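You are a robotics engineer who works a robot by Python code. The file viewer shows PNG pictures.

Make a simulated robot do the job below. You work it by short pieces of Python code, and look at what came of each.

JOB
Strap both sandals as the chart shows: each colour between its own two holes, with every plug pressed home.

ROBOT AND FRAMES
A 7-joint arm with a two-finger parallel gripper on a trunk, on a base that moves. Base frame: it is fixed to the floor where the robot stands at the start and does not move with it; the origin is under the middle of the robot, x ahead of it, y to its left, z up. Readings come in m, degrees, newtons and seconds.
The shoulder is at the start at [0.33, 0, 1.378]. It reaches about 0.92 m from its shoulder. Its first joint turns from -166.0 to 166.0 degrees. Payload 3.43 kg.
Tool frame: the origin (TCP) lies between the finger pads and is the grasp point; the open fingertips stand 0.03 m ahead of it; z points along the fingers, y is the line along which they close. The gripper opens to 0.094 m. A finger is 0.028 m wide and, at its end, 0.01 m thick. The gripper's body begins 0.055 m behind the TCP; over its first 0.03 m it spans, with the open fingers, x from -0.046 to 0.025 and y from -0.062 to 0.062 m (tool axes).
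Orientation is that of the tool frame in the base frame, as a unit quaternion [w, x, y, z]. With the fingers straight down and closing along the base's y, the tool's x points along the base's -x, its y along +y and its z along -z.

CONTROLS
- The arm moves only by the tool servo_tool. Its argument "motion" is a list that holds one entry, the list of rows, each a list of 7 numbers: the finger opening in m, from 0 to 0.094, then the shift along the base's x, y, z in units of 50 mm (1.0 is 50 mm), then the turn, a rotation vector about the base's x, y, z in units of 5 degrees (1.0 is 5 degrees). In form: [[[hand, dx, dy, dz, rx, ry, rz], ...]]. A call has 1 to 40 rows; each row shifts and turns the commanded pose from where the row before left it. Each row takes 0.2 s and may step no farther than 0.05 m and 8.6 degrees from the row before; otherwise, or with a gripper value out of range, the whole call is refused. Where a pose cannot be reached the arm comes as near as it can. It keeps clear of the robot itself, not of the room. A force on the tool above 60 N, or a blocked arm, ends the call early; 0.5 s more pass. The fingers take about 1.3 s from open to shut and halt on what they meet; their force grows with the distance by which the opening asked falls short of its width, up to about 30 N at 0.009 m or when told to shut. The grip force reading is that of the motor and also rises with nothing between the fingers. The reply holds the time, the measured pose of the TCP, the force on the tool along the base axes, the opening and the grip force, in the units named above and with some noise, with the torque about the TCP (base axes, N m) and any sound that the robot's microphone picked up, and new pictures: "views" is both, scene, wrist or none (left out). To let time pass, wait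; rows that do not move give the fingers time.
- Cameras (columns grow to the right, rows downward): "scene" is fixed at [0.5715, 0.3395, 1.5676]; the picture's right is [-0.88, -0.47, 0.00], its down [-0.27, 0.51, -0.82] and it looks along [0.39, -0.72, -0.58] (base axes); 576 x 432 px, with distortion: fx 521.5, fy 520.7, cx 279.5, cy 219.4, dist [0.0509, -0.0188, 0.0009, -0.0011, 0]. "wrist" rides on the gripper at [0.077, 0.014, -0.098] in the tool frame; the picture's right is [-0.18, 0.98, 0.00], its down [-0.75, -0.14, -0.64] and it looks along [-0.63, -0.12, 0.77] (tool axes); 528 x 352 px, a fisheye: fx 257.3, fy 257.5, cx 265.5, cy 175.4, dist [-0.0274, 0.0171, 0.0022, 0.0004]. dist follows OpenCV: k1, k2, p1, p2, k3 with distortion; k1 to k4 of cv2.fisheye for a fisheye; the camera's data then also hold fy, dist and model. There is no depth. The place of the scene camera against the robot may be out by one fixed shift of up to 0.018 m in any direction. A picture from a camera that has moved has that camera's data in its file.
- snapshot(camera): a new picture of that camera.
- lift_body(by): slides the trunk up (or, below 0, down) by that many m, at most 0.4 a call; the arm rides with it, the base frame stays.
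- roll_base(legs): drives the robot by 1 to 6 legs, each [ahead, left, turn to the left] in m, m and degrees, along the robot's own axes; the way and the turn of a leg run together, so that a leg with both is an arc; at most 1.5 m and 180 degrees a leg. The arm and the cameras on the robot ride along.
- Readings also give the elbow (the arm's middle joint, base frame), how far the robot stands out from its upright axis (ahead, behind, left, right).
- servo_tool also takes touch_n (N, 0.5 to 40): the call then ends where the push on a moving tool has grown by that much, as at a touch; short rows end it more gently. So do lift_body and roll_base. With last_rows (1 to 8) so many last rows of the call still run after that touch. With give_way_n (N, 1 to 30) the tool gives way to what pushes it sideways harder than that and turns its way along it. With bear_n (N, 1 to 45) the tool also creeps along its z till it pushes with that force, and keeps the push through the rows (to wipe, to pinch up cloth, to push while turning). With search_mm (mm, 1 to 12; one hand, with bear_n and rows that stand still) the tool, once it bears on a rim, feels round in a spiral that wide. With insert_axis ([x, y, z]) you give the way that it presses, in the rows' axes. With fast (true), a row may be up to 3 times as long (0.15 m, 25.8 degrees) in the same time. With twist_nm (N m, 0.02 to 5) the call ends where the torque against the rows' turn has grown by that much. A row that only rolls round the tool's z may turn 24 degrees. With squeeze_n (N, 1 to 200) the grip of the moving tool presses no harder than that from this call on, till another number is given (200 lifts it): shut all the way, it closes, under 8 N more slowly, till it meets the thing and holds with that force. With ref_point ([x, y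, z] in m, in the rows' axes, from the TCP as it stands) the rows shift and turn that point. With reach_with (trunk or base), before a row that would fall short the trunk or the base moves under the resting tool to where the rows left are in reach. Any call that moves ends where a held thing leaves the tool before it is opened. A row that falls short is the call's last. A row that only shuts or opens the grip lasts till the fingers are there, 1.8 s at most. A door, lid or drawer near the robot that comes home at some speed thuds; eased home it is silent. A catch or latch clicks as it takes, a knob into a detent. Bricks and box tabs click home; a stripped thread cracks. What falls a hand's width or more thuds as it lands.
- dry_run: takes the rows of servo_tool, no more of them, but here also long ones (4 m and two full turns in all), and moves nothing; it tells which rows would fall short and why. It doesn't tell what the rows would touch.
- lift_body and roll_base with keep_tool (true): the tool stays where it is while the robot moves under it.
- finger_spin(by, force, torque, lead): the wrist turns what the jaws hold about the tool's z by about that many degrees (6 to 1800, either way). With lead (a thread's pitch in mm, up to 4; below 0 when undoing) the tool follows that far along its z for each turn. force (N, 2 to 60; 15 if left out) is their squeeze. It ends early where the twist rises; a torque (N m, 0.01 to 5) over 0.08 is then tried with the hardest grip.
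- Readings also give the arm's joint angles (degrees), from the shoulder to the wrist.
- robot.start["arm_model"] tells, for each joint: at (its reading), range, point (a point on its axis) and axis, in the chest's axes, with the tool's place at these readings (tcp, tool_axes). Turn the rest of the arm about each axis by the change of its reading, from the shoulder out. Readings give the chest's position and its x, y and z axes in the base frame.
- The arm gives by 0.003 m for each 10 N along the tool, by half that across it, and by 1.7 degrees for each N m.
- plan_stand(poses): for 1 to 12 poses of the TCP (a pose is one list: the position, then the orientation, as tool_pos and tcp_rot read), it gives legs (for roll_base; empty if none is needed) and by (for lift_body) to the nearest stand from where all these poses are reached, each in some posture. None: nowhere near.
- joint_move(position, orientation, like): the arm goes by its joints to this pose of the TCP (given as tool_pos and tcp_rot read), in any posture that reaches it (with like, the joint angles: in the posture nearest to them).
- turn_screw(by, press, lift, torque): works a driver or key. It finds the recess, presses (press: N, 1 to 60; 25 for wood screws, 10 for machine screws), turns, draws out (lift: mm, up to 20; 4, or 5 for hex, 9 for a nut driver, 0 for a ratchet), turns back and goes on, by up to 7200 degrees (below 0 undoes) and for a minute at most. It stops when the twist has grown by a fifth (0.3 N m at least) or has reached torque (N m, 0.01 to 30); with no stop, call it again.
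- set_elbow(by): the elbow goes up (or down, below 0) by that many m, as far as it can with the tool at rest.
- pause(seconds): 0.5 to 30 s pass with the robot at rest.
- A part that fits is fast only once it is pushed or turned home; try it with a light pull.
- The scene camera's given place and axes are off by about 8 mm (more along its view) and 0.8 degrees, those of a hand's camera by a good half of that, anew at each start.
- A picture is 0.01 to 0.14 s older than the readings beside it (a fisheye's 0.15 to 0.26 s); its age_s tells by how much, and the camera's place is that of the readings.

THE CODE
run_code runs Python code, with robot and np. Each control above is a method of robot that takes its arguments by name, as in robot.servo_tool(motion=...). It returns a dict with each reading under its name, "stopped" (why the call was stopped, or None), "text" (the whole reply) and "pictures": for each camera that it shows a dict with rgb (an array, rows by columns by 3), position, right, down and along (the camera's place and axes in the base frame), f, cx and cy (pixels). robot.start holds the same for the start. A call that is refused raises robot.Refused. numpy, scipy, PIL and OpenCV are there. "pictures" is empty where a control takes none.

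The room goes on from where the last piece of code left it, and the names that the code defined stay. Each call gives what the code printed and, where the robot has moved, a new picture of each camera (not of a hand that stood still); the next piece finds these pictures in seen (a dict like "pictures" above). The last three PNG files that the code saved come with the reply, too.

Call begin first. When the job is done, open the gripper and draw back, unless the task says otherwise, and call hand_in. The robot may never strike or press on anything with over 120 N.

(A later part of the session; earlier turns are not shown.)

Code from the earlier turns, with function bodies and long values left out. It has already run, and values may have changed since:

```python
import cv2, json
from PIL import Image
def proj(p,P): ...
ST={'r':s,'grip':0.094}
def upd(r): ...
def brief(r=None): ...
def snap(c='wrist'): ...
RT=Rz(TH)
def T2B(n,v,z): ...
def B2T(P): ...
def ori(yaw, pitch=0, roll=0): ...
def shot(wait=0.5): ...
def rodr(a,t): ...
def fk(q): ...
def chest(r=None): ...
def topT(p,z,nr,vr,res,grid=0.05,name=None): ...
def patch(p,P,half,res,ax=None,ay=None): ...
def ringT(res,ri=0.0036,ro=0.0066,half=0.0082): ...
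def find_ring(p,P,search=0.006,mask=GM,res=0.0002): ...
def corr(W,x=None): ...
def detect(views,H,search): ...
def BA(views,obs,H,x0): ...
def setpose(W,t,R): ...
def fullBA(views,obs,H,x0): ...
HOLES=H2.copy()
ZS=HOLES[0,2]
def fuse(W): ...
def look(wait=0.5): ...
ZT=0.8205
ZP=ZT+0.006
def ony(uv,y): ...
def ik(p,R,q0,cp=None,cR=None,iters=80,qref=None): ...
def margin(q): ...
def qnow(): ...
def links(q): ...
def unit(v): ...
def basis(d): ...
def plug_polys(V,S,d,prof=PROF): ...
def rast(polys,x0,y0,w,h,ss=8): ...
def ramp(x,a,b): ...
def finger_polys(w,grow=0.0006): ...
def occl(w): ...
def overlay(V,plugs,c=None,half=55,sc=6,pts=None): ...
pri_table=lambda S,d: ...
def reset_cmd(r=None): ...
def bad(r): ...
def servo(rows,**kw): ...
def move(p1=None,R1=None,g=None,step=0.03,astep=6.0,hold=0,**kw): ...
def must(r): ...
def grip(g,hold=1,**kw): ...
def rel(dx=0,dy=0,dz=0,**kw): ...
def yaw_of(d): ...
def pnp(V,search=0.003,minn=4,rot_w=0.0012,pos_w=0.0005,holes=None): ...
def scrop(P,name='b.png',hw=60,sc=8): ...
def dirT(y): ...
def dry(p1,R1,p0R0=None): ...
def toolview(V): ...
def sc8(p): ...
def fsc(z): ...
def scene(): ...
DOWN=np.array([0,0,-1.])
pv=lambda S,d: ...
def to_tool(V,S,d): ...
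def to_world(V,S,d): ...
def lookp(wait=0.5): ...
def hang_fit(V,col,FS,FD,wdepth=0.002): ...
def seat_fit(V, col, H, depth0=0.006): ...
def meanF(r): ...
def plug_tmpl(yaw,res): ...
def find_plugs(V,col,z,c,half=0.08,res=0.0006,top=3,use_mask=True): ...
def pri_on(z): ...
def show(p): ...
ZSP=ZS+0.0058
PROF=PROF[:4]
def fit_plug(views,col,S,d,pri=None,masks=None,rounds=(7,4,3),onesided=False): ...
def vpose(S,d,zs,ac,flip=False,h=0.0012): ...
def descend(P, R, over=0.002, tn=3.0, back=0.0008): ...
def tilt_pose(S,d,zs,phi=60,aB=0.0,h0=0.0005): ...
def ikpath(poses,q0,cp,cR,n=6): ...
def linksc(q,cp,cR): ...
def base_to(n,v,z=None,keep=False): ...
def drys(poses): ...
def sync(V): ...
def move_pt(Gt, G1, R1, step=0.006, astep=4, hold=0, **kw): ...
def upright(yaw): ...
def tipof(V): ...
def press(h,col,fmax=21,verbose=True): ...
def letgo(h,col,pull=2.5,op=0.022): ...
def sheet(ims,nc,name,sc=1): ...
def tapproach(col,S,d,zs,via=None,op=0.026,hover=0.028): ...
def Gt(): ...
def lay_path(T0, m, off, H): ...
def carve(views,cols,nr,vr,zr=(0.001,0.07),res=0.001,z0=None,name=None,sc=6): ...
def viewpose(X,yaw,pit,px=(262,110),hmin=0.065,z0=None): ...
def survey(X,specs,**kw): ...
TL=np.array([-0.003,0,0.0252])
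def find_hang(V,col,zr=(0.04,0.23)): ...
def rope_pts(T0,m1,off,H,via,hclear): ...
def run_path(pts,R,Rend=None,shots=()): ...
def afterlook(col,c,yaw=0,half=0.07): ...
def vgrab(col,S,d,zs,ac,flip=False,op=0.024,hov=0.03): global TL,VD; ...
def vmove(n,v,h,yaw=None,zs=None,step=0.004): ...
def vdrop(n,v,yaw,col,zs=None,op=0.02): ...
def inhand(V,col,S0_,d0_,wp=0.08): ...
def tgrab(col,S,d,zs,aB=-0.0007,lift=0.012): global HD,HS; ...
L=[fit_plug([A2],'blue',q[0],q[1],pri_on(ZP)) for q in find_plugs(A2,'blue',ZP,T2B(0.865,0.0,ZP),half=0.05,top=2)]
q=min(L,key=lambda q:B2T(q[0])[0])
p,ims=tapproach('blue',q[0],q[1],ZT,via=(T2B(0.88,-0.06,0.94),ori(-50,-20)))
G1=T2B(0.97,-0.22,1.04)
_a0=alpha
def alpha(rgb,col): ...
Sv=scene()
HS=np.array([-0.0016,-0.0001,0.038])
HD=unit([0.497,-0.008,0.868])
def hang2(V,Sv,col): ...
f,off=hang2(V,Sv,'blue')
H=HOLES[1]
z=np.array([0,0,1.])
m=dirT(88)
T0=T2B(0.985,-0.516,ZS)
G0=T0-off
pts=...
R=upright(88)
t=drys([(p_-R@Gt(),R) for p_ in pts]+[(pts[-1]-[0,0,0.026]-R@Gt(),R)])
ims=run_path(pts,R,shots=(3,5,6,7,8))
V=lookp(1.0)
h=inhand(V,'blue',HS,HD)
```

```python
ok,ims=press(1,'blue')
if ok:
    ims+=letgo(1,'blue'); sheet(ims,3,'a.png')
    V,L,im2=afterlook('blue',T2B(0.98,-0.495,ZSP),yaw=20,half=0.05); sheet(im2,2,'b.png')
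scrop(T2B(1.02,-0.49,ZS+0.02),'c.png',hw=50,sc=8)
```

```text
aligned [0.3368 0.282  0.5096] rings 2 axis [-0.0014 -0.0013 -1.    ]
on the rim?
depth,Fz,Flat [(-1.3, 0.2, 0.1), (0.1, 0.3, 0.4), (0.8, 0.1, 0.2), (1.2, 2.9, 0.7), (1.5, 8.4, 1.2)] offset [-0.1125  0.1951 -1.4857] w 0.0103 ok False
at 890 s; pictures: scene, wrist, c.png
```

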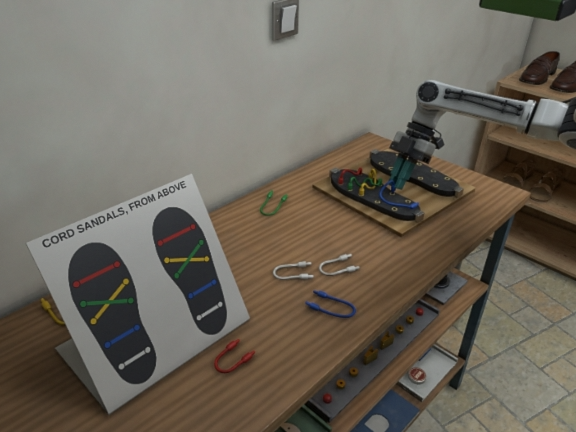

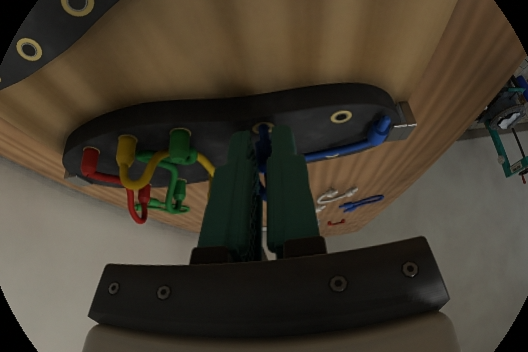

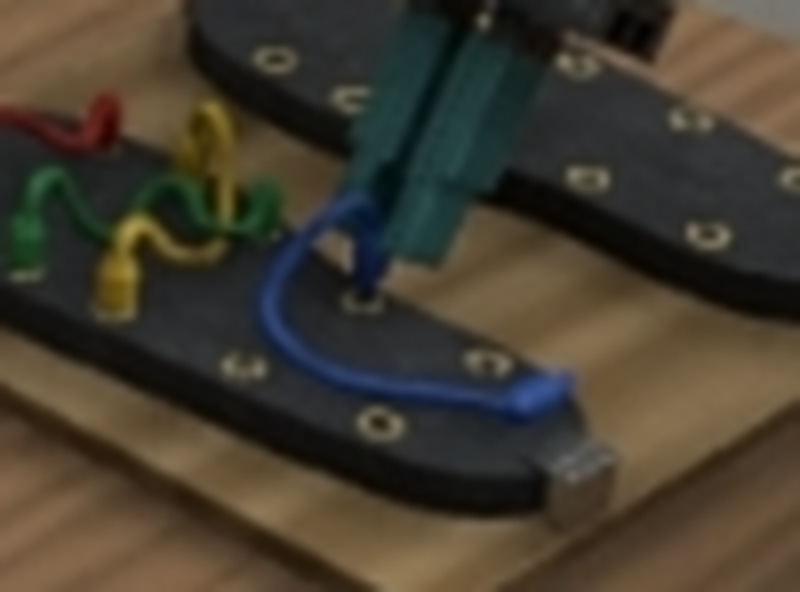

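```python
r=upd(robot.pause(seconds=1.5)); print(B2T(meanF(r)),B2T(np.array(r['wrist_torque'])))
V=lookp(); print(B2T(tipof(V)-H)*1000,V['npnp'])
im2=[overlay(V,[to_world(V,HS,HD)],c=proj(V,H+[0,0,0.005])[0],half=22,sc=14,pts=[H]),overlay(V,[],c=proj(V,H+[0,0,0.005])[0],half=22,sc=14)]
sheet(im2,2,'a.png')
```

```text
[-0.8165  0.9947  8.08  ] [0.1846 0.046  0.02  ]
[ 0.0071  0.4967 -1.6003] 2
at 892 s; pictures: scene, wrist, a.png
```

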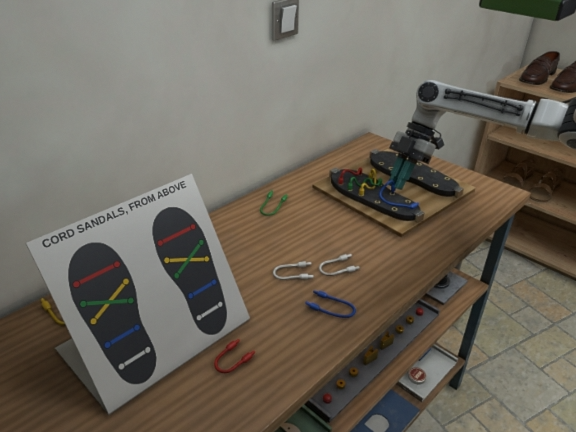

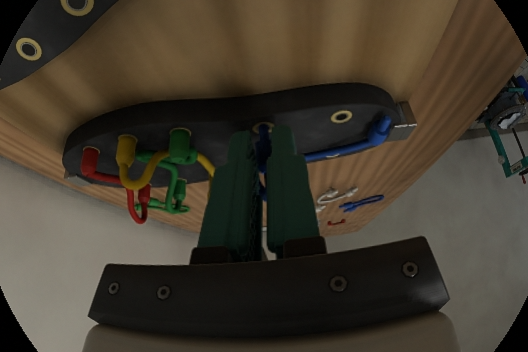

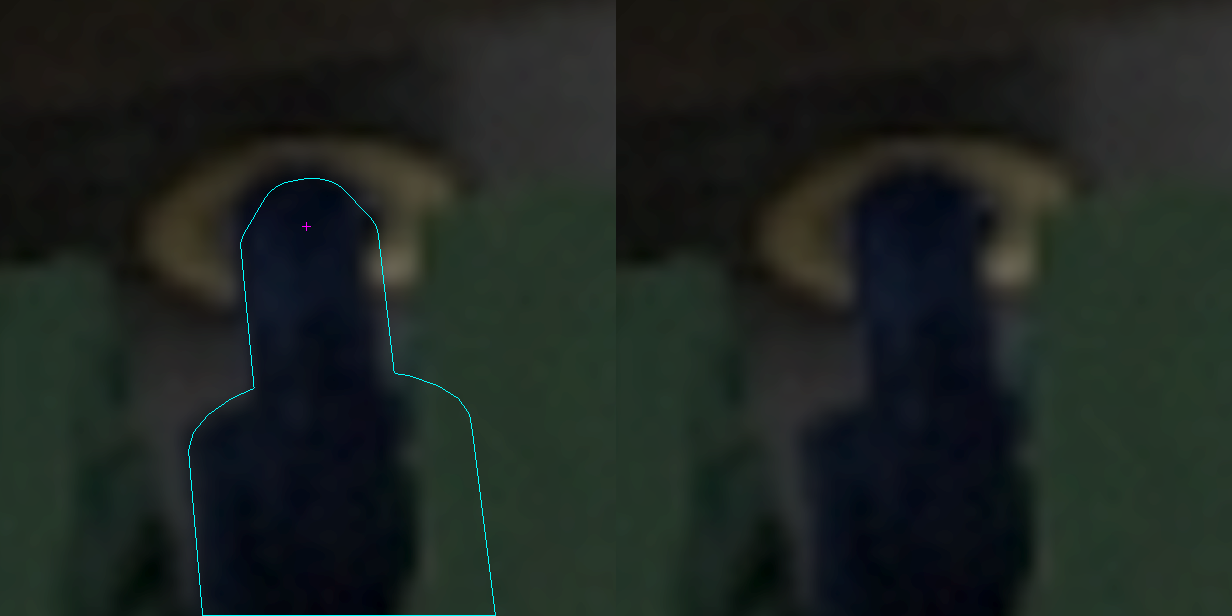

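```python
must(rel(dz=0.012,step=0.003)); reset_cmd(); V=lookp()
h=inhand(V,'blue',np.array([-0.0010,-0.0003,0.0376]),unit([0.54,-0.02,0.84]),0.08); print(h); HS,HD=h[:2]
def press(h,col,fmax=21):
    H=HOLES[h]; ims=[]
    V=lookp(0.5); e=H+[0,0,0.004]-tipof(V); must(rel(*e,step=0.003,touch_n=5))
    for k in range(3):
        V=lookp(0.5); e=H+[0,0,0.0025]-tipof(V)
        if k==0: ims.append(overlay(V,[to_world(V,HS,HD)],half=35,sc=6,pts=[H]))
        must(rel(*e))
        if np.hypot(e[0],e[1])<0.0004: break
    print('aligned',B2T(e)*1000,'rings',V['npnp'],'axis',B2T(V['toolR']@HD))
    F=np.zeros(3); log=[]; ok=False; nrim=0; dep=-0.002
    for k in range(36):
        fl=np.hypot(F[0],F[1])
        if dep<0.003 and F[2]>5:
            nrim+=1
            if nrim>6: print('on the rim'); break
            F=meanF(upd(robot.pause(seconds=1.5))); lat=0.0005*unit(F*[1,1,0]+1e-6)
            rel(dz=0.0015); rel(lat[0],lat[1],0); r=rel(dz=-0.0015,hold=3)
        else:
            lat=np.clip(F*[1,1,0]*0.00008,-0.0004,0.0004) if fl>1.0 else np.zeros(3)
            r=rel(lat[0],lat[1],-0.0015,hold=3)
        F=meanF(r); V=lookp(0.5); e=tipof(V)-H; dep=-e[2]
        log.append((round(dep*1000,1),round(float(F[2]),1),round(float(np.hypot(F[0],F[1])),1)))
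        if r['stopped']: print(r['stopped']); break
        if dep<0.005 and F[2]>13: print('stuck near the mouth'); break
        if F[2]>fmax: ok=dep>0.0105; break
        if dep>0.0145: print('too deep: slipping?'); break
    print('depth,Fz,Flat',[tuple(map(float,l)) for l in log],'offset',B2T(e)*1000,'w',r['gripper_width'],'rim',nrim,'ok',ok)
    ims.append(overlay(V,[to_world(V,HS,HD)],half=35,sc=6,pts=[H]))
    return ok,ims
p0,R0=ST['cmd']; must(move_pt(HS+0.012*HD,H+[0,0,0.008],upright(88),step=0.003,astep=2))
ok,ims=press(1,'blue')
if ok:
    ims+=letgo(1,'blue')
    V,L,im2=afterlook('blue',T2B(0.98,-0.495,ZSP),yaw=20,half=0.05); sheet(im2,2,'b.png')
sheet(ims,3,'a.png'); scrop(T2B(1.02,-0.49,ZS+0.02),'c.png',hw=50,sc=8)
```

```text
(array([-0.0012, -0.0001,  0.0377]), array([ 0.5262, -0.0129,  0.8503]), [0.78])
aligned [ 0.1156 -0.0008  0.1845] rings 2 axis [ 0.0006  0.004  -1.    ]
depth,Fz,Flat [(-1.2, 0.2, 0.1), (0.2, 0.0, 0.2), (1.2, 1.1, 0.7), (2.5, 4.3, 1.5), (2.4, 6.6, 1.9), (3.4, 3.0, 2.9), (4.3, 4.4, 1.5), (5.7, 4.2, 0.8), (6.8, 6.7, 1.5), (7.0, 8.8, 1.9), (8.3, 10.6, 2.7), (10.0, 9.3, 3.2), (11.7, 9.4, 1.7), (11.7, 14.2, 2.3), (11.9, 16.0, 1.6), (12.0, 19.5, 3.5), (12.0, 24.1, 3.1)] offset [  0.2509   0.7579 -12.0424] w 0.0108 rim 1 ok True
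pull -4.2 rise mm 0.02
seat gap mm 1.71 [0.9]
0.86 ([0.9687, -0.5047, 0.8585], -95.9, -0.2, [0.91])
0.7 ([0.9834, -0.4836, 0.8585], 28.1, 0.5, [0.77])
at 944 s; pictures: scene, wrist, b.png, a.png, c.png
```

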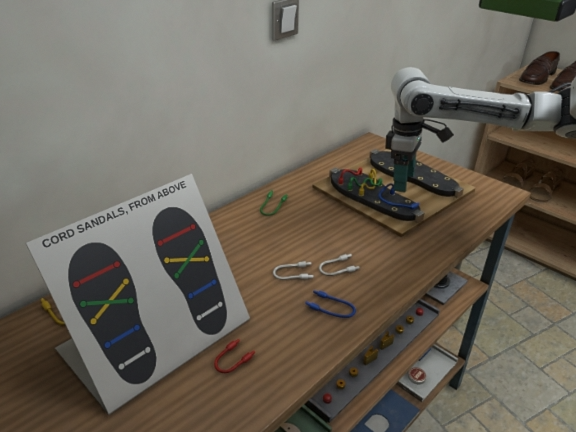

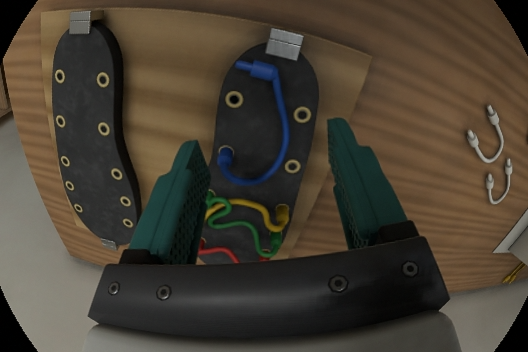

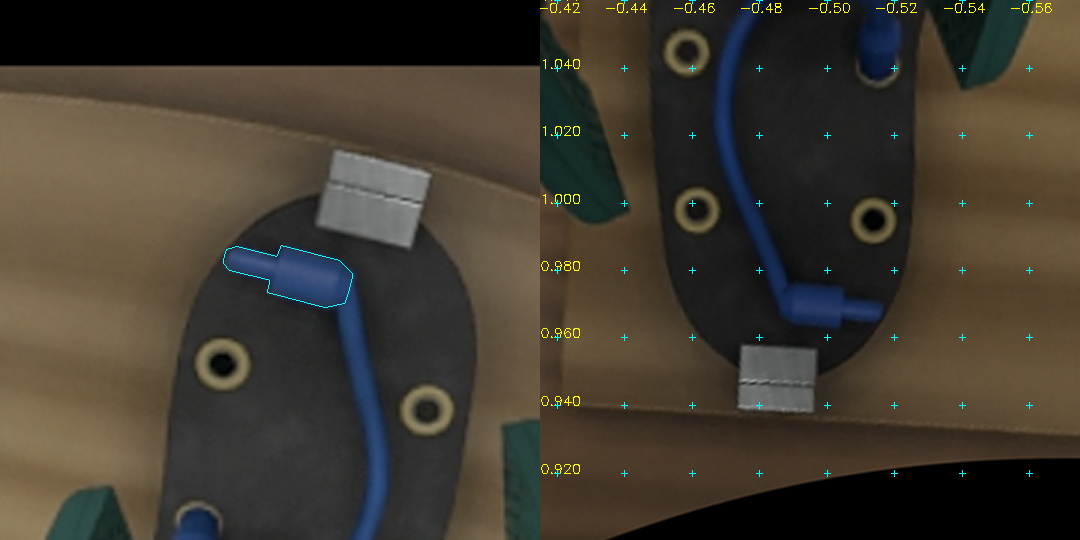

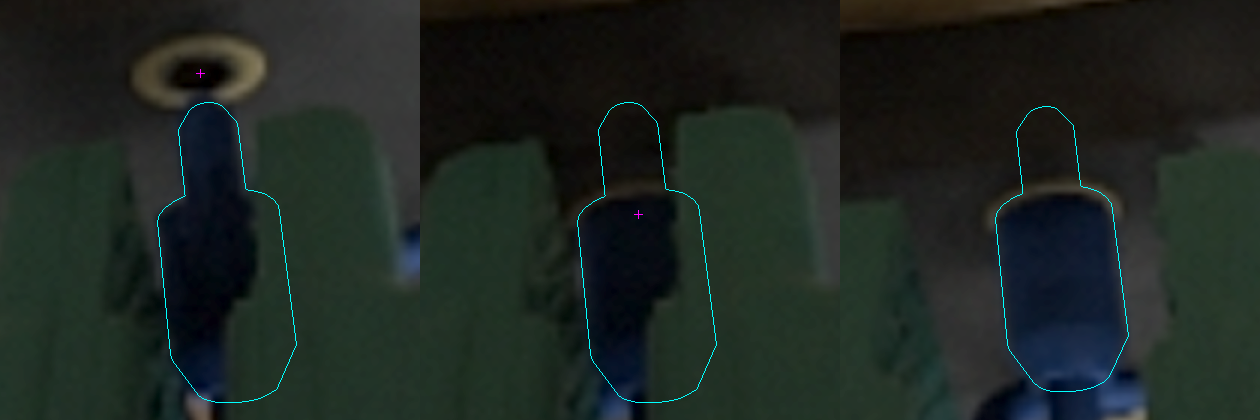

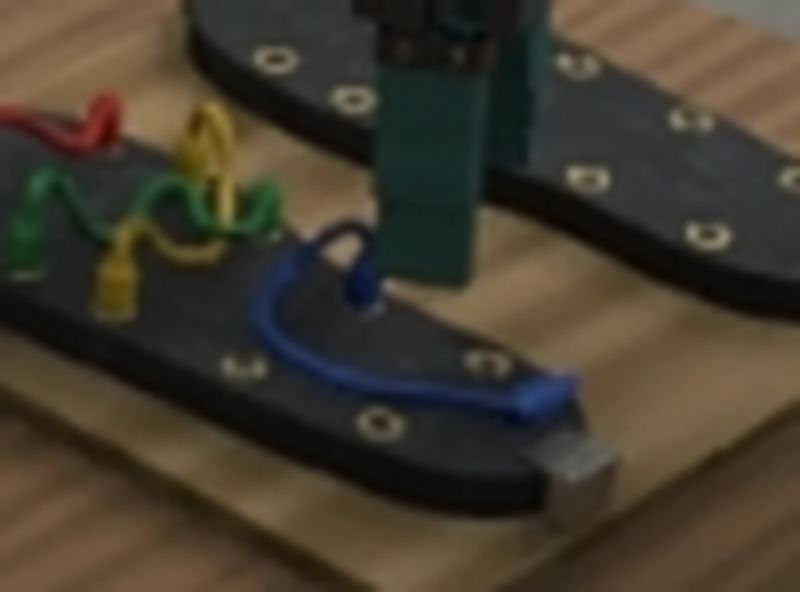

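```python
must(move(T2B(0.98,-0.50,0.95),ori(-40,0)))
ims=vgrab('blue',L[0][0],L[0][1],ZS,-0.0075)
vmove(0.975,-0.482,0.007); vmove(0.995,-0.482,0.005); vmove(0.997,-0.497,0.004)
p,im2=vdrop(0.997,-0.499,-103,'blue')
sheet(ims+im2,3,'a.png')
```

```text
above ([0.9689, -0.504, 0.8586], -96.4, -0.5, [0.93])
width 0.0108 touch None
laid ([0.9904, -0.515, 0.8586], -96.9, -0.3, [0.93])
at 964 s; pictures: scene, wrist, a.png
```

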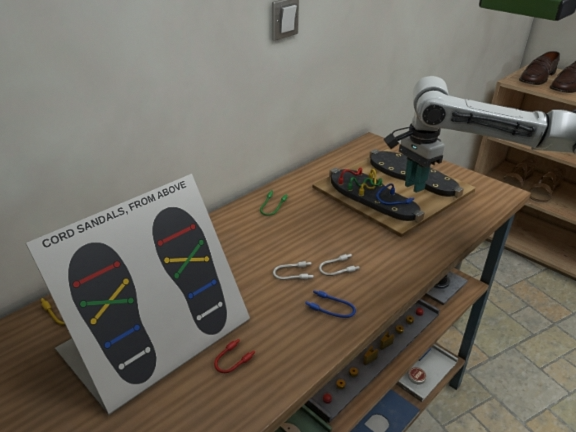

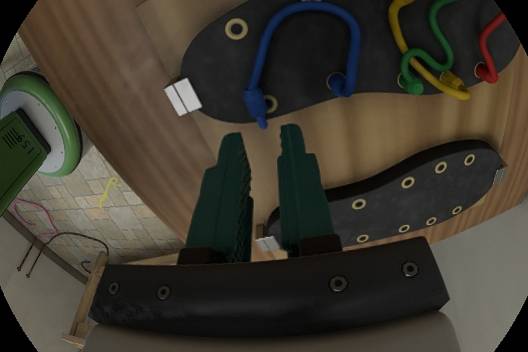

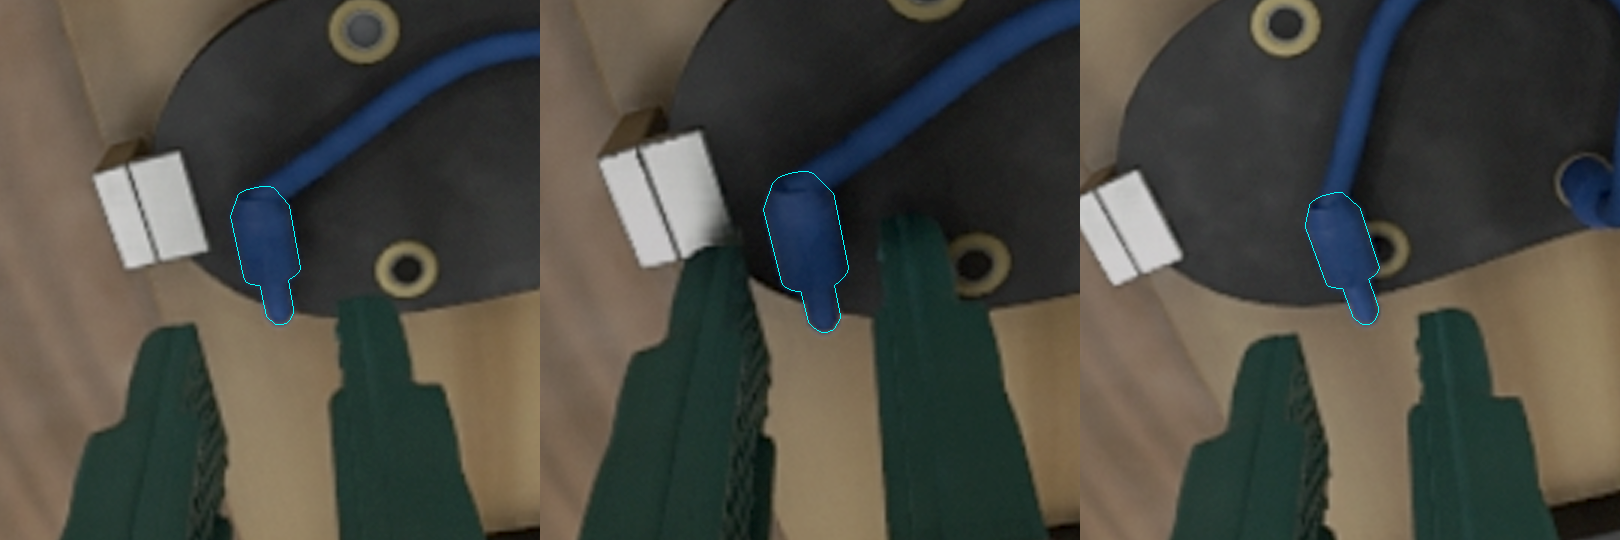

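```python
must(move(T2B(1.0,-0.49,0.965),ori(-10,0)))
base_to(0.60,-0.38,1.378,keep=True)
p,ims=tapproach('blue',p[0],p[1],ZS,via=(T2B(1.0,-0.48,0.965),ori(70,-10)),op=0.028)
ims+=tgrab('blue',p[0],p[1],ZS)
p0,R0=ST['cmd']; G0=p0+R0@Gt()
must(move_pt(Gt(),G0+T2B(0.005,0.005,0.04),R0,touch_n=5))
H=HOLES[6]
must(move_pt(Gt(),T2B(1.005,-0.475,ZS+0.09),upright(45),astep=4))
must(move_pt(Gt(),T2B(1.025,-0.445,ZS+0.10),upright(-40),astep=4))
must(move_pt(Gt(),H+T2B(-0.005,0.01,0.06),upright(-70),astep=3))
must(move_pt(Gt(),H+[0,0,0.036],upright(-76),step=0.004,touch_n=4)); brief()
V=lookp(); h=inhand(V,'blue',HS,HD); print(h,HS,HD)
sheet(ims+[overlay(V,[to_world(V,HS,HD)],half=90,sc=3,pts=[H])],2,'a.png'); scrop(H+T2B(0,-0.03,0.02),hw=45,sc=10)
```

```text
chest [ 0.6017 -0.3809  1.3768]
[[0.922, -0.546, 1.285], [0.952, -0.302, 1.064], [1.016, -0.306, 1.058]]
t 976.7 pos [0.8109, -0.7522, 0.9091] F [0.1, 0.6, 0.1] w 0.0275 g 0.1 q [29.7, 75.1, -138.9, 100.0, 65.1, -107.4, 5.0] stop None
   >> joints allow a turn about the tool's z of: [170.0, -180.0]
([0.9904, -0.5151, 0.8586], -95.7, -0.3, [0.9]) 9
touch dz 0.0009680631455797339
before grip ([0.9903, -0.5166, 0.8582], -101.5, -2.3, [0.93]) along err 1.0 side 2.4 hA 0.6
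before grip ([0.9912, -0.5181, 0.8584], -118.7, -1.1, [0.92]) along err 1.0 side 4.9 hA 0.2
width 0.0102 [-0.6, -0.8, 0.5]
in hand [-0.002   0.      0.0392] [0.497  0.     0.8678] (array([-0.0024,  0.0015,  0.0398]), array([0.4442, 0.1003, 0.8903]), [0.8]) pitch 26.5 0.0102
t 1002.7 pos [0.872, -0.7234, 0.9115] F [0.5, 0.4, -0.6] w 0.0103 g 30.1 q [40.3, 19.2, -68.4, 94.2, -10.8, -113.3, 96.1] stop None
   >> joints allow a turn about the tool's z of: [80.0, -330.0]
(array([-0.0018,  0.0015,  0.0403]), array([0.4653, 0.1039, 0.879 ]), [0.76]) [-0.0018  0.0017  0.0395] [0.4911 0.1148 0.8635]
at 1003 s; pictures: scene, wrist, a.png, b.png
```

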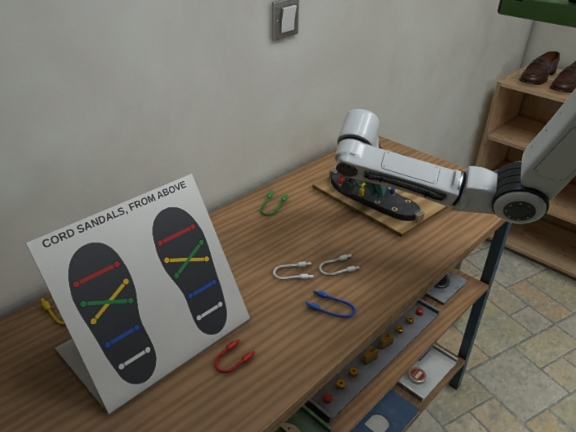

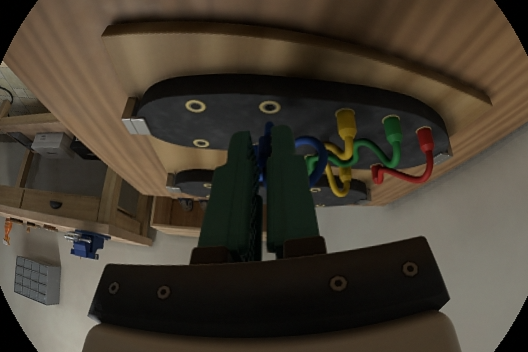

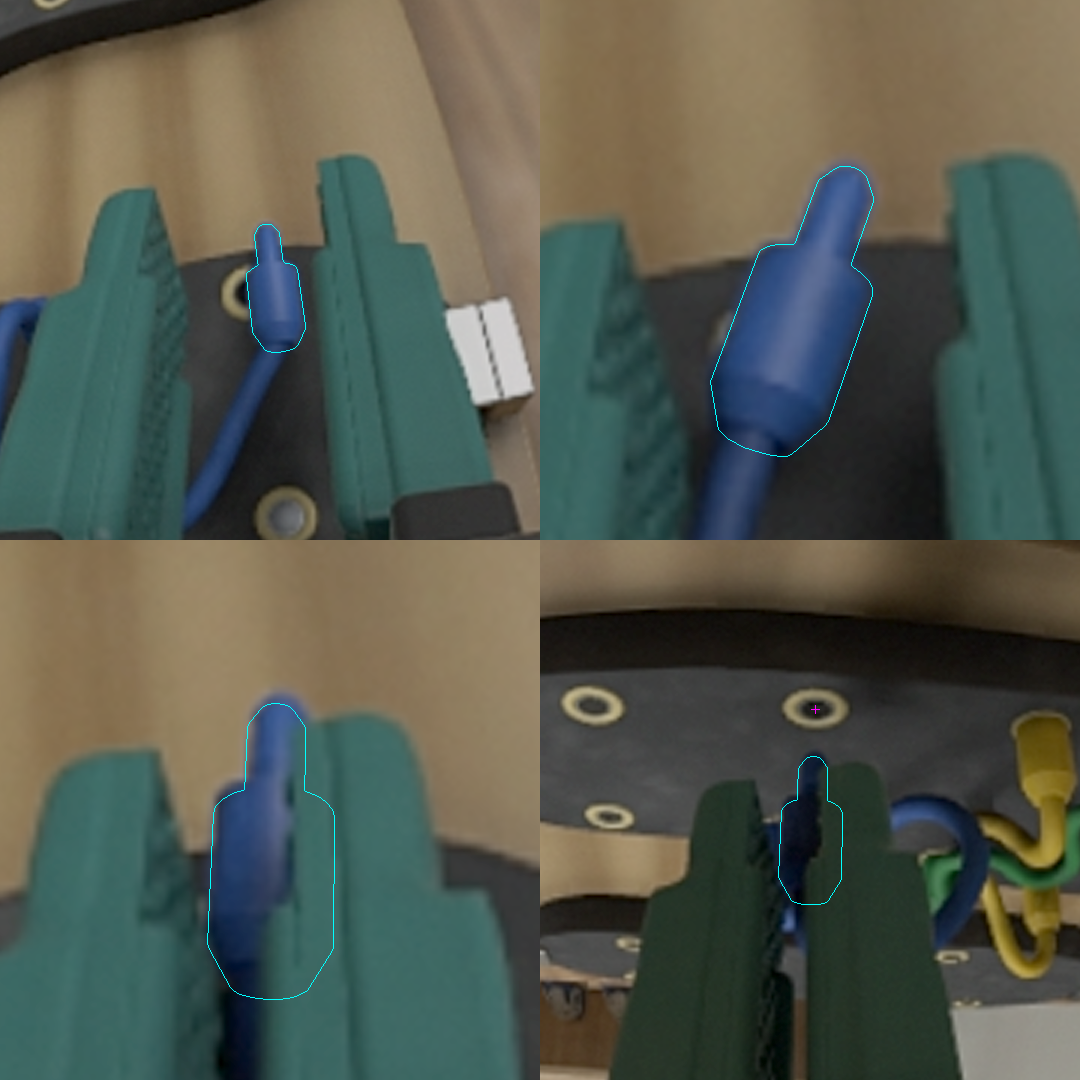

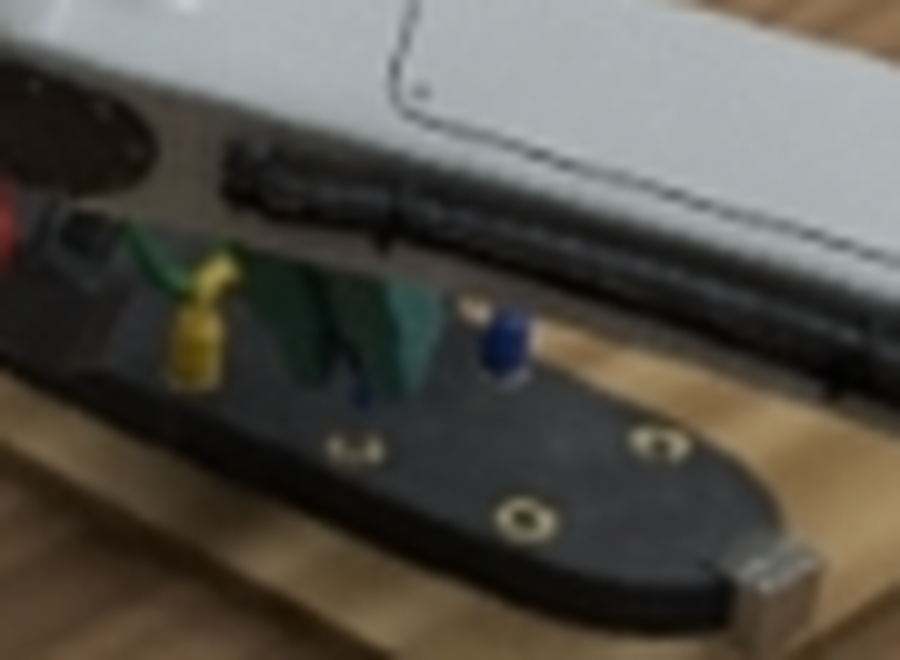

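```python
def inhand2(V,col,S0_,d0_,wa=0.002,wp=0.05,wy=0.15,G0=None):
    G0=S0_-0.012*d0_ if G0 is None else G0; n=np.array([0.866,0,-0.5]); a_=np.array([0.5,0,0.866])
    def pri(S,d):
        G=S-0.0135*d; e=G-G0
        return [G[1]/0.0003,(e@n)/0.0002,((e@a_)+0.0015)/wa,(d@n)/wp,d[1]/wy]
    return fit_plug([toolview(V)],col,S0_,d0_,pri,rounds=(5,4,3))
h=inhand2(V,'blue',HS,HD); print(h, np.degrees(np.arctan2(h[1][0],h[1][2])))
U=dict(toolview(V)); U['rgb']=np.clip(V['rgb'].astype(float)*2.2,0,255).astype(np.uint8)
sheet([overlay(U,[h[:2]],half=32,sc=10),overlay(U,[],c=proj(U,h[0])[0],half=32,sc=10)],2,'a.png')
```

```text
(array([-0.0014,  0.0021,  0.0412]), array([0.4624, 0.1498, 0.8739]), [0.79]) 27.882351350063963
at 1003 s; pictures: a.png
```

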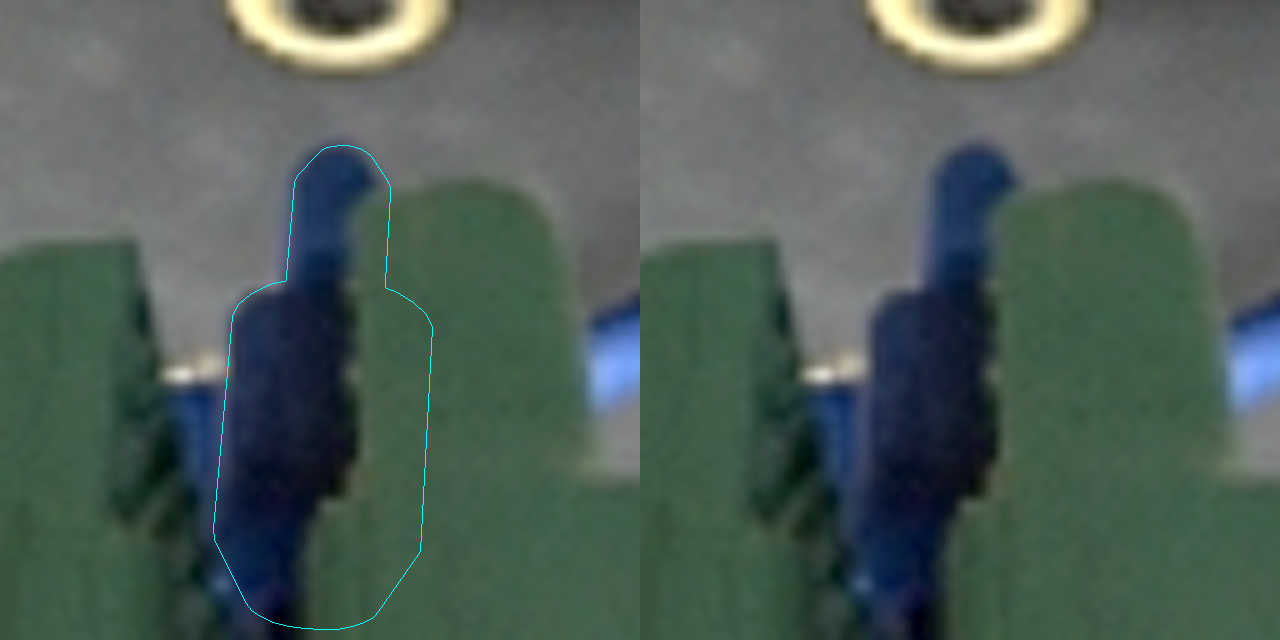

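```python
HS,HD=h[:2]
r=upd(robot.set_elbow(by=0.06)); reset_cmd(); brief()
must(move_pt(HS+0.012*HD,H+[0,0,0.010],upright(-76),step=0.003,astep=2)); brief()
ok,ims=press(6,'blue')
if ok:
    ims+=letgo(6,'blue')
    must(move(T2B(1.08,-0.49,0.97),ori(-15,-10),g=0.094)); V=lookp(1.0)
    ims.append(topT(V,ZSP,(0.96,1.16),(-0.6,-0.4),0.2/420,0.05))
sheet(ims,4,'a.png'); scrop(H+T2B(0,-0.03,0.02),hw=45,sc=10)
```

```text
t 1004.7 pos [0.8723, -0.7231, 0.9112] F [0.0, 0.0, -0.8] w 0.0103 g 29.7 q [52.6, 39.4, -100.0, 100.2, 17.5, -113.9, 121.1] stop None
t 1005.4 pos [0.8719, -0.7224, 0.9091] F [0.1, -0.3, 0.4] w 0.0103 g 29.7 q [51.7, 39.4, -98.2, 99.4, 19.6, -114.5, 119.8] stop None
   >> joints allow a turn about the tool's z of: [50.0, -330.0]
aligned [-0.1171 -0.5855 -0.0875] rings 2 axis [ 0.0027  0.0005 -1.    ]
depth,Fz,Flat [(-0.3, 0.1, 0.2), (0.1, -0.5, 0.1), (1.2, 0.8, 0.1), (3.0, 2.4, 0.7), (3.7, 3.9, 0.7), (5.4, 3.0, 0.6), (6.0, 4.7, 1.0), (6.7, 7.4, 1.4), (7.2, 9.1, 0.6), (8.1, 11.5, 2.2), (8.2, 12.3, 1.7), (11.7, 9.4, 2.0), (11.9, 12.3, 1.4), (12.0, 15.9, 2.9), (12.0, 18.1, 1.5), (11.9, 22.8, 1.6)] offset [  0.1062  -0.1976 -11.9078] w 0.0102 rim 0 ok True
pull -4.1 rise mm 0.36
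seat gap mm 0.83 [0.91]
at 1052 s; pictures: scene, wrist, a.png, b.png
```

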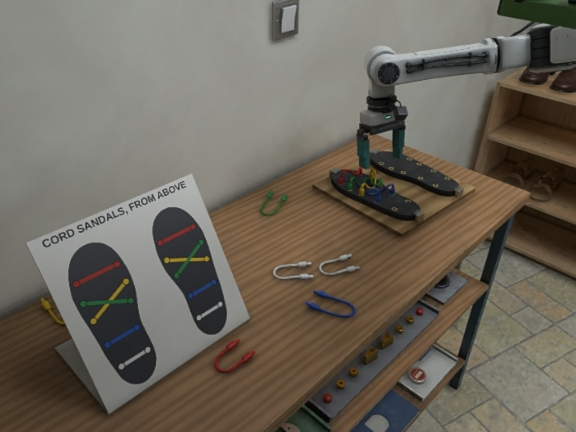

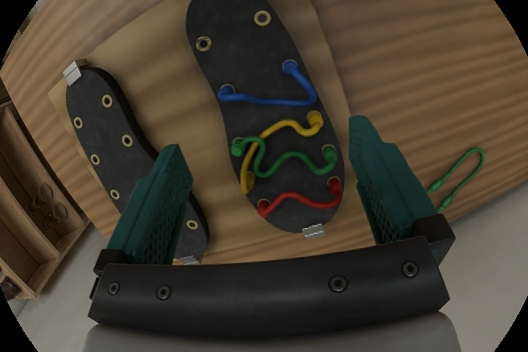

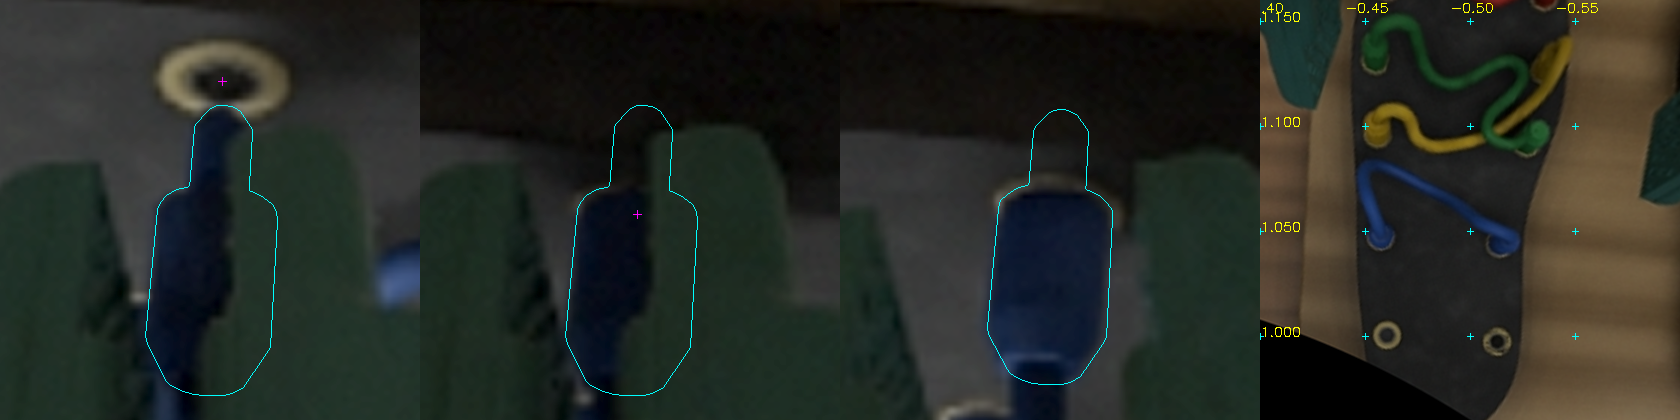

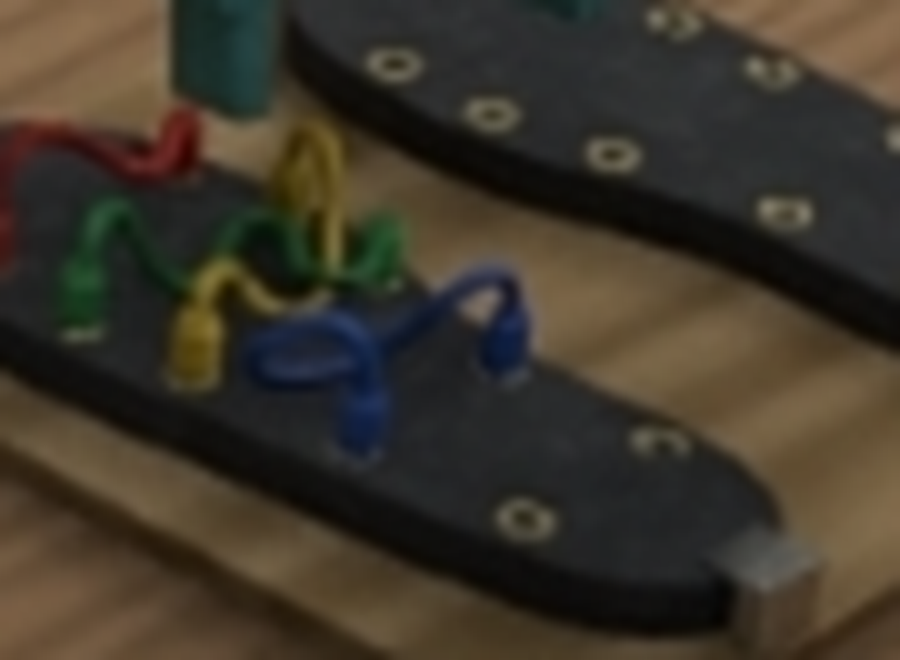

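```python
must(move(T2B(1.0,-0.33,0.97),ori(-20,0),g=0.094))
P,R=viewpose(T2B(0.975,-0.22,ZP),-10,-5,px=(262,90),hmin=0.07,z0=ZT); must(move(P,R)); A2=look(); brief()
L=[fit_plug([A2],'white',q[0],q[1],pri_on(ZP)) for q in find_plugs(A2,'white',ZP,T2B(0.98,-0.2,ZP),half=0.09,top=4)]
for q in L: print(show(q))
Image.fromarray((alpha(A2['rgb'],'white')*255).astype(np.uint8)).save('b.png')
sheet([overlay(A2,[l[:2] for l in L],half=110,sc=4)],1,'a.png')
```

```text
t 1055.2 pos [0.8837, -0.5032, 0.9206] F [-0.2, 0.4, 0.0] w 0.094 g 0.0 q [36.6, 58.3, -108.6, 112.1, 58.8, -87.0, 91.8] stop None
   >> mean force: [-0.14, -0.19, 0.26]
([0.9463, -0.2375, 0.8265], -118.5, 0.1, [0.91])
([0.9998, -0.1451, 0.8265], -131.5, 0.1, [0.91])
([0.9831, -0.2567, 0.8265], -115.8, 0.4, [0.75])
([1.0129, -0.1304, 0.8265], 48.7, 0.6, [0.81])
at 1055 s; pictures: scene, wrist, b.png, a.png
```

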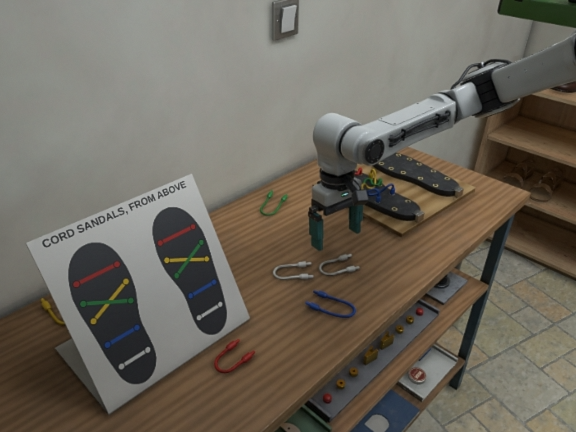

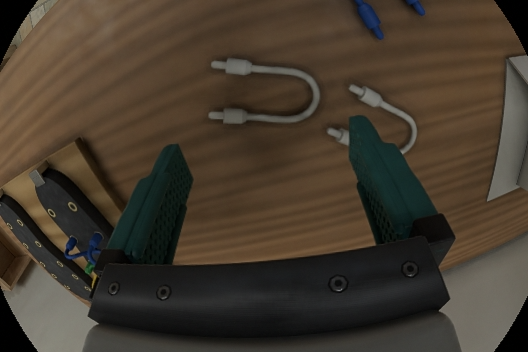

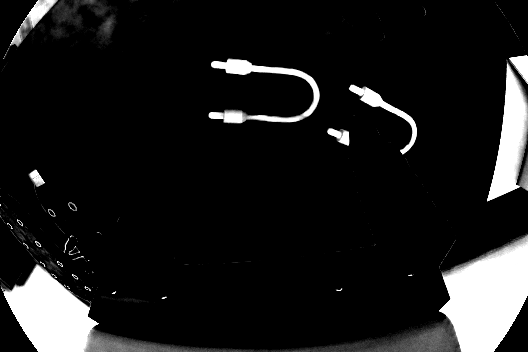

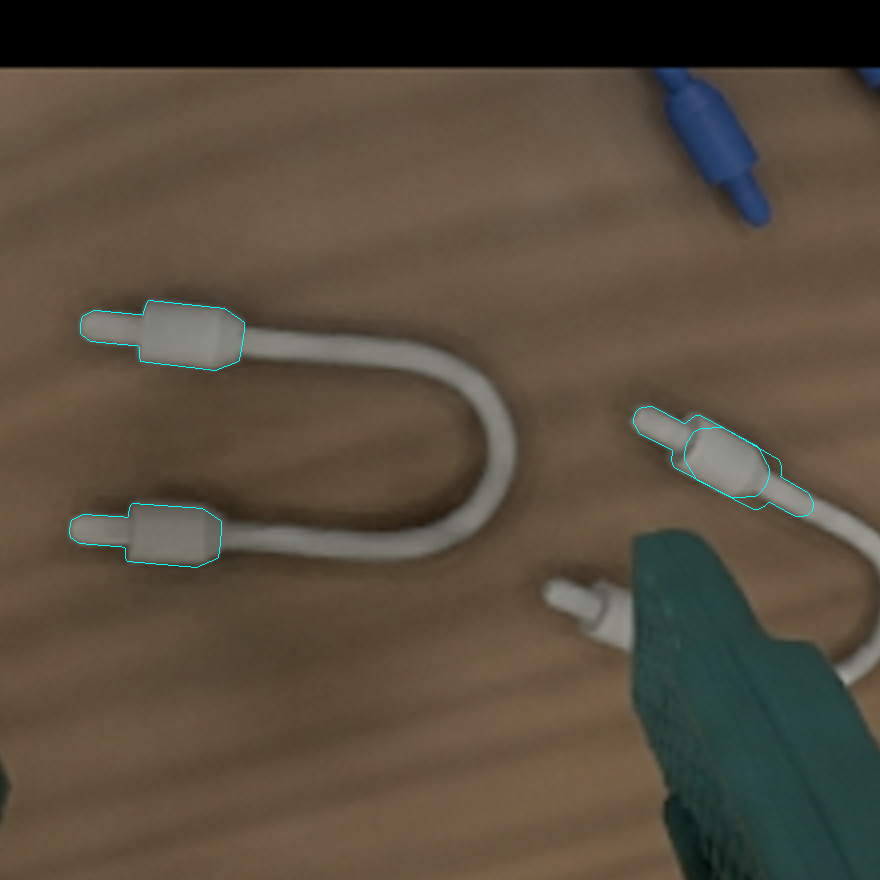

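```python
_a1=alpha
def alpha(rgb,col):
    if col=='white':
        f=rgb.astype(np.float32); mx=f.max(2);mn=f.min(2); sat=ramp((mx-mn)/(mx+5),0.36,0.18)
        if rgb.shape[0]<200:
            v=mn[sat>0.7]; fg=np.percentile(v,92) if len(v)>20 else 100
            return np.minimum(sat,ramp(mn,0.42*fg,0.66*fg))
        return np.minimum(sat,ramp(mn,50,80))
    return _a1(rgb,col)
must(move(T2B(0.95,-0.24,0.93),ori(-60,0)))
ims=vgrab('white',L[0][0],L[0][1],ZT,0.014,flip=True)
def drag(path,zs,h=0.003):
    for n,v,y in path: vmove(n,v,h,y,zs,step=0.006)
p0,R0=ST['cmd']; t=B2T(p0+R0@TL); print(t)
vmove(t[0],t[1],0.004,None,ZT)
drag([(0.935,-0.255,-130),(0.905,-0.278,-165),(0.878,-0.27,135),(0.866,-0.245,100),(0.866,-0.215,95)],ZT)
p,im2=vdrop(0.864,-0.205,98,'white',ZT,op=0.024)
sheet(ims+im2,3,'a.png')
```

```text
above ([0.9468, -0.237, 0.8264], -118.2, -0.1, [0.93])
width 0.0106 touch None
[ 0.9554 -0.2213  0.8265]
laid ([0.8646, -0.2079, 0.8263], -79.3, 1.1, [0.76])
at 1088 s; pictures: scene, wrist, a.png
```

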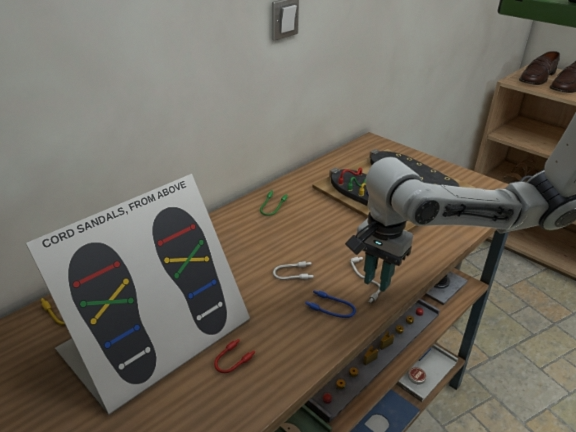

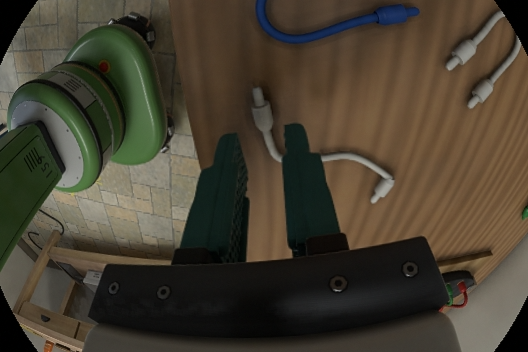

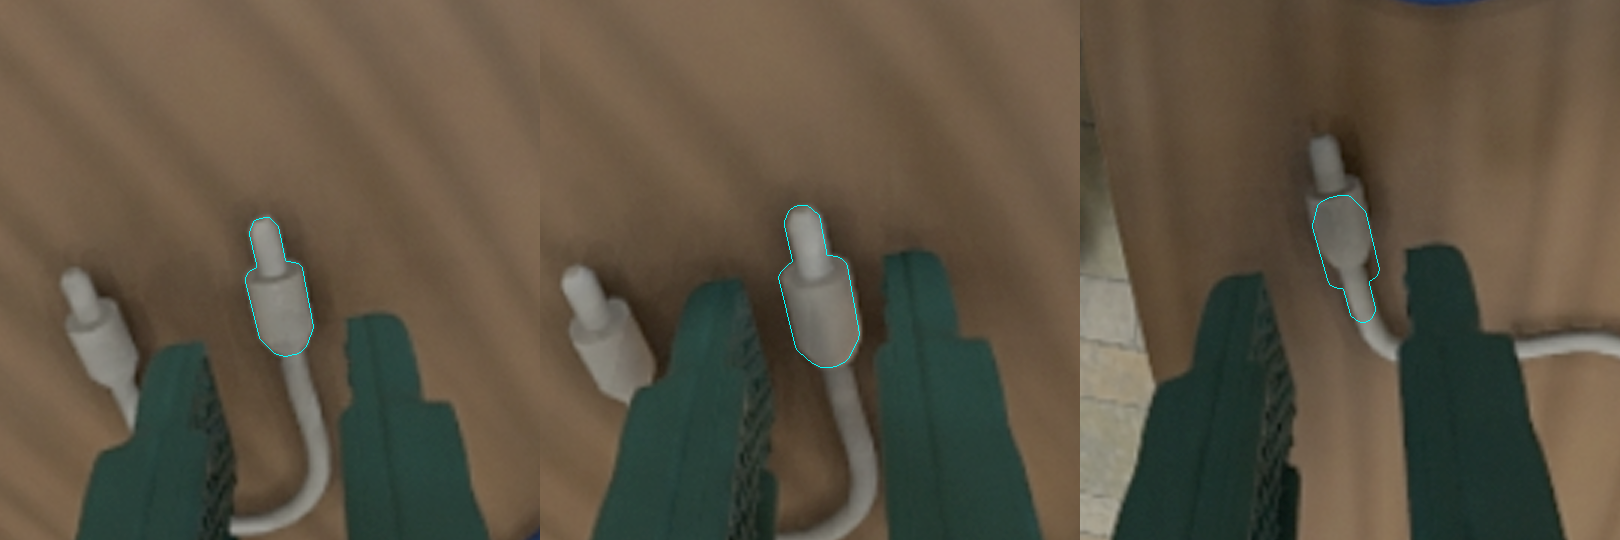

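```python
def find_plugs(V,col,z,c,half=0.08,res=0.0006,top=3,use_mask=True,hint=None):
    cT=B2T(c); g=np.arange(half,-half,-res); N,Vv=np.meshgrid(cT[0]+g,cT[1]+g,indexing='ij')
    Pw=np.stack([N.ravel(),Vv.ravel(),np.full(N.size,z)],1)@RT.T
    uv=proj(V,Pw).astype(np.float32); A=alpha(V['rgb'],col)
    if use_mask and V.get('w') is not None: A=A*(1-occl(V['w']))
    Tm=cv2.remap(A.astype(np.float32),uv[:,0].reshape(N.shape),uv[:,1].reshape(N.shape),cv2.INTER_LINEAR)
    ys=np.arange(0,360,7.5) if hint is None else hint+np.arange(-67.5,68,7.5)
    M=np.stack([cv2.filter2D(Tm,-1,plug_tmpl(y,res),borderType=cv2.BORDER_CONSTANT) for y in ys])
    best=M.max(0); out=[]
    for k in range(top):
        i,j=np.unravel_index(best.argmax(),best.shape); y=ys[M[:,i,j].argmax()]; d=dirT(y)
        out.append((T2B(N[i,j],Vv[i,j],z)+0.003*d,d,float(best[i,j])))
        best[(N-N[i,j])**2+(Vv-Vv[i,j])**2<0.014**2]=-9
    return out
def refind(V,col,S,d,zs,half=0.03):
    c=find_plugs(V,col,zs+0.0059,S,half=half,top=1,hint=yaw_of(d))[0]
    return fit_plug([V],col,c[0],c[1],pri_on(zs+0.0059),rounds=(4,3))
def vdrop(n,v,yaw,col,zs=None,op=0.02):
    zs=ZS if zs is None else zs
    vmove(n,v,0.004,yaw,zs)
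    r=move_pt(TL,T2B(n,v,zs+0.0061),ST['cmd'][1],step=0.0015,touch_n=4); 
    p0,R0=ST['cmd']; d=R0@VD; S=p0+R0@TL+0.018*d
    grip(op); must(rel(dz=0.035,step=0.01)); V=lookp(0.8)
    p=refind(V,col,S,d,zs); print('laid',show(p))
    return p,[overlay(V,[p[:2]],half=90,sc=3)]
V=lookp(); p=refind(V,'white',T2B(0.862,-0.187,ZP),dirT(98),ZT); print(show(p))
p,ims=tapproach('white',p[0],p[1],ZT)
ims+=tgrab('white',p[0],p[1],ZT)
must(rel(*T2B(0.04,-0.02,0.17),step=0.012))
R=upright(-70); G1=T2B(1.0,-0.38,1.02); print(drys([(G1-R@Gt(),R)]))
sheet(ims,3,'a.png')
```

```text
([0.8611, -0.1877, 0.8264], 98.9, -0.0, [0.89])
[[0.601, -0.574, 1.058], [0.861, -0.37, 1.077], [0.893, -0.394, 1.027]]
t 1093.3 pos [0.7647, -0.4652, 0.8745] F [0.2, 1.0, 0.2] w 0.0257 g 0.1 q [98.5, 33.1, -131.0, 115.9, 79.3, -65.7, 108.6] stop None
   >> joints allow a turn about the tool's z of: [60.0, -280.0]
([0.8611, -0.187, 0.8264], 98.9, -0.1, [0.96]) 0
touch dz -0.0005913429510898682
before grip ([0.8612, -0.1855, 0.8249], 99.7, -6.8, [0.9]) along err 1.5 side 0.9 hA 0.2
before grip ([0.8615, -0.1853, 0.8251], 99.6, -5.9, [0.89]) along err -0.0 side -0.1 hA 0.6
width 0.0103 [-0.5, 0.2, 0.0]
in hand [-0.0035  0.      0.0391] [0.5041 0.     0.8636] (array([-0.0042, -0.0004,  0.0398]), array([ 0.4362, -0.0298,  0.8994]), [0.83]) pitch 25.9 0.0103
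every row is in reach
at 1106 s; pictures: scene, wrist, a.png
```

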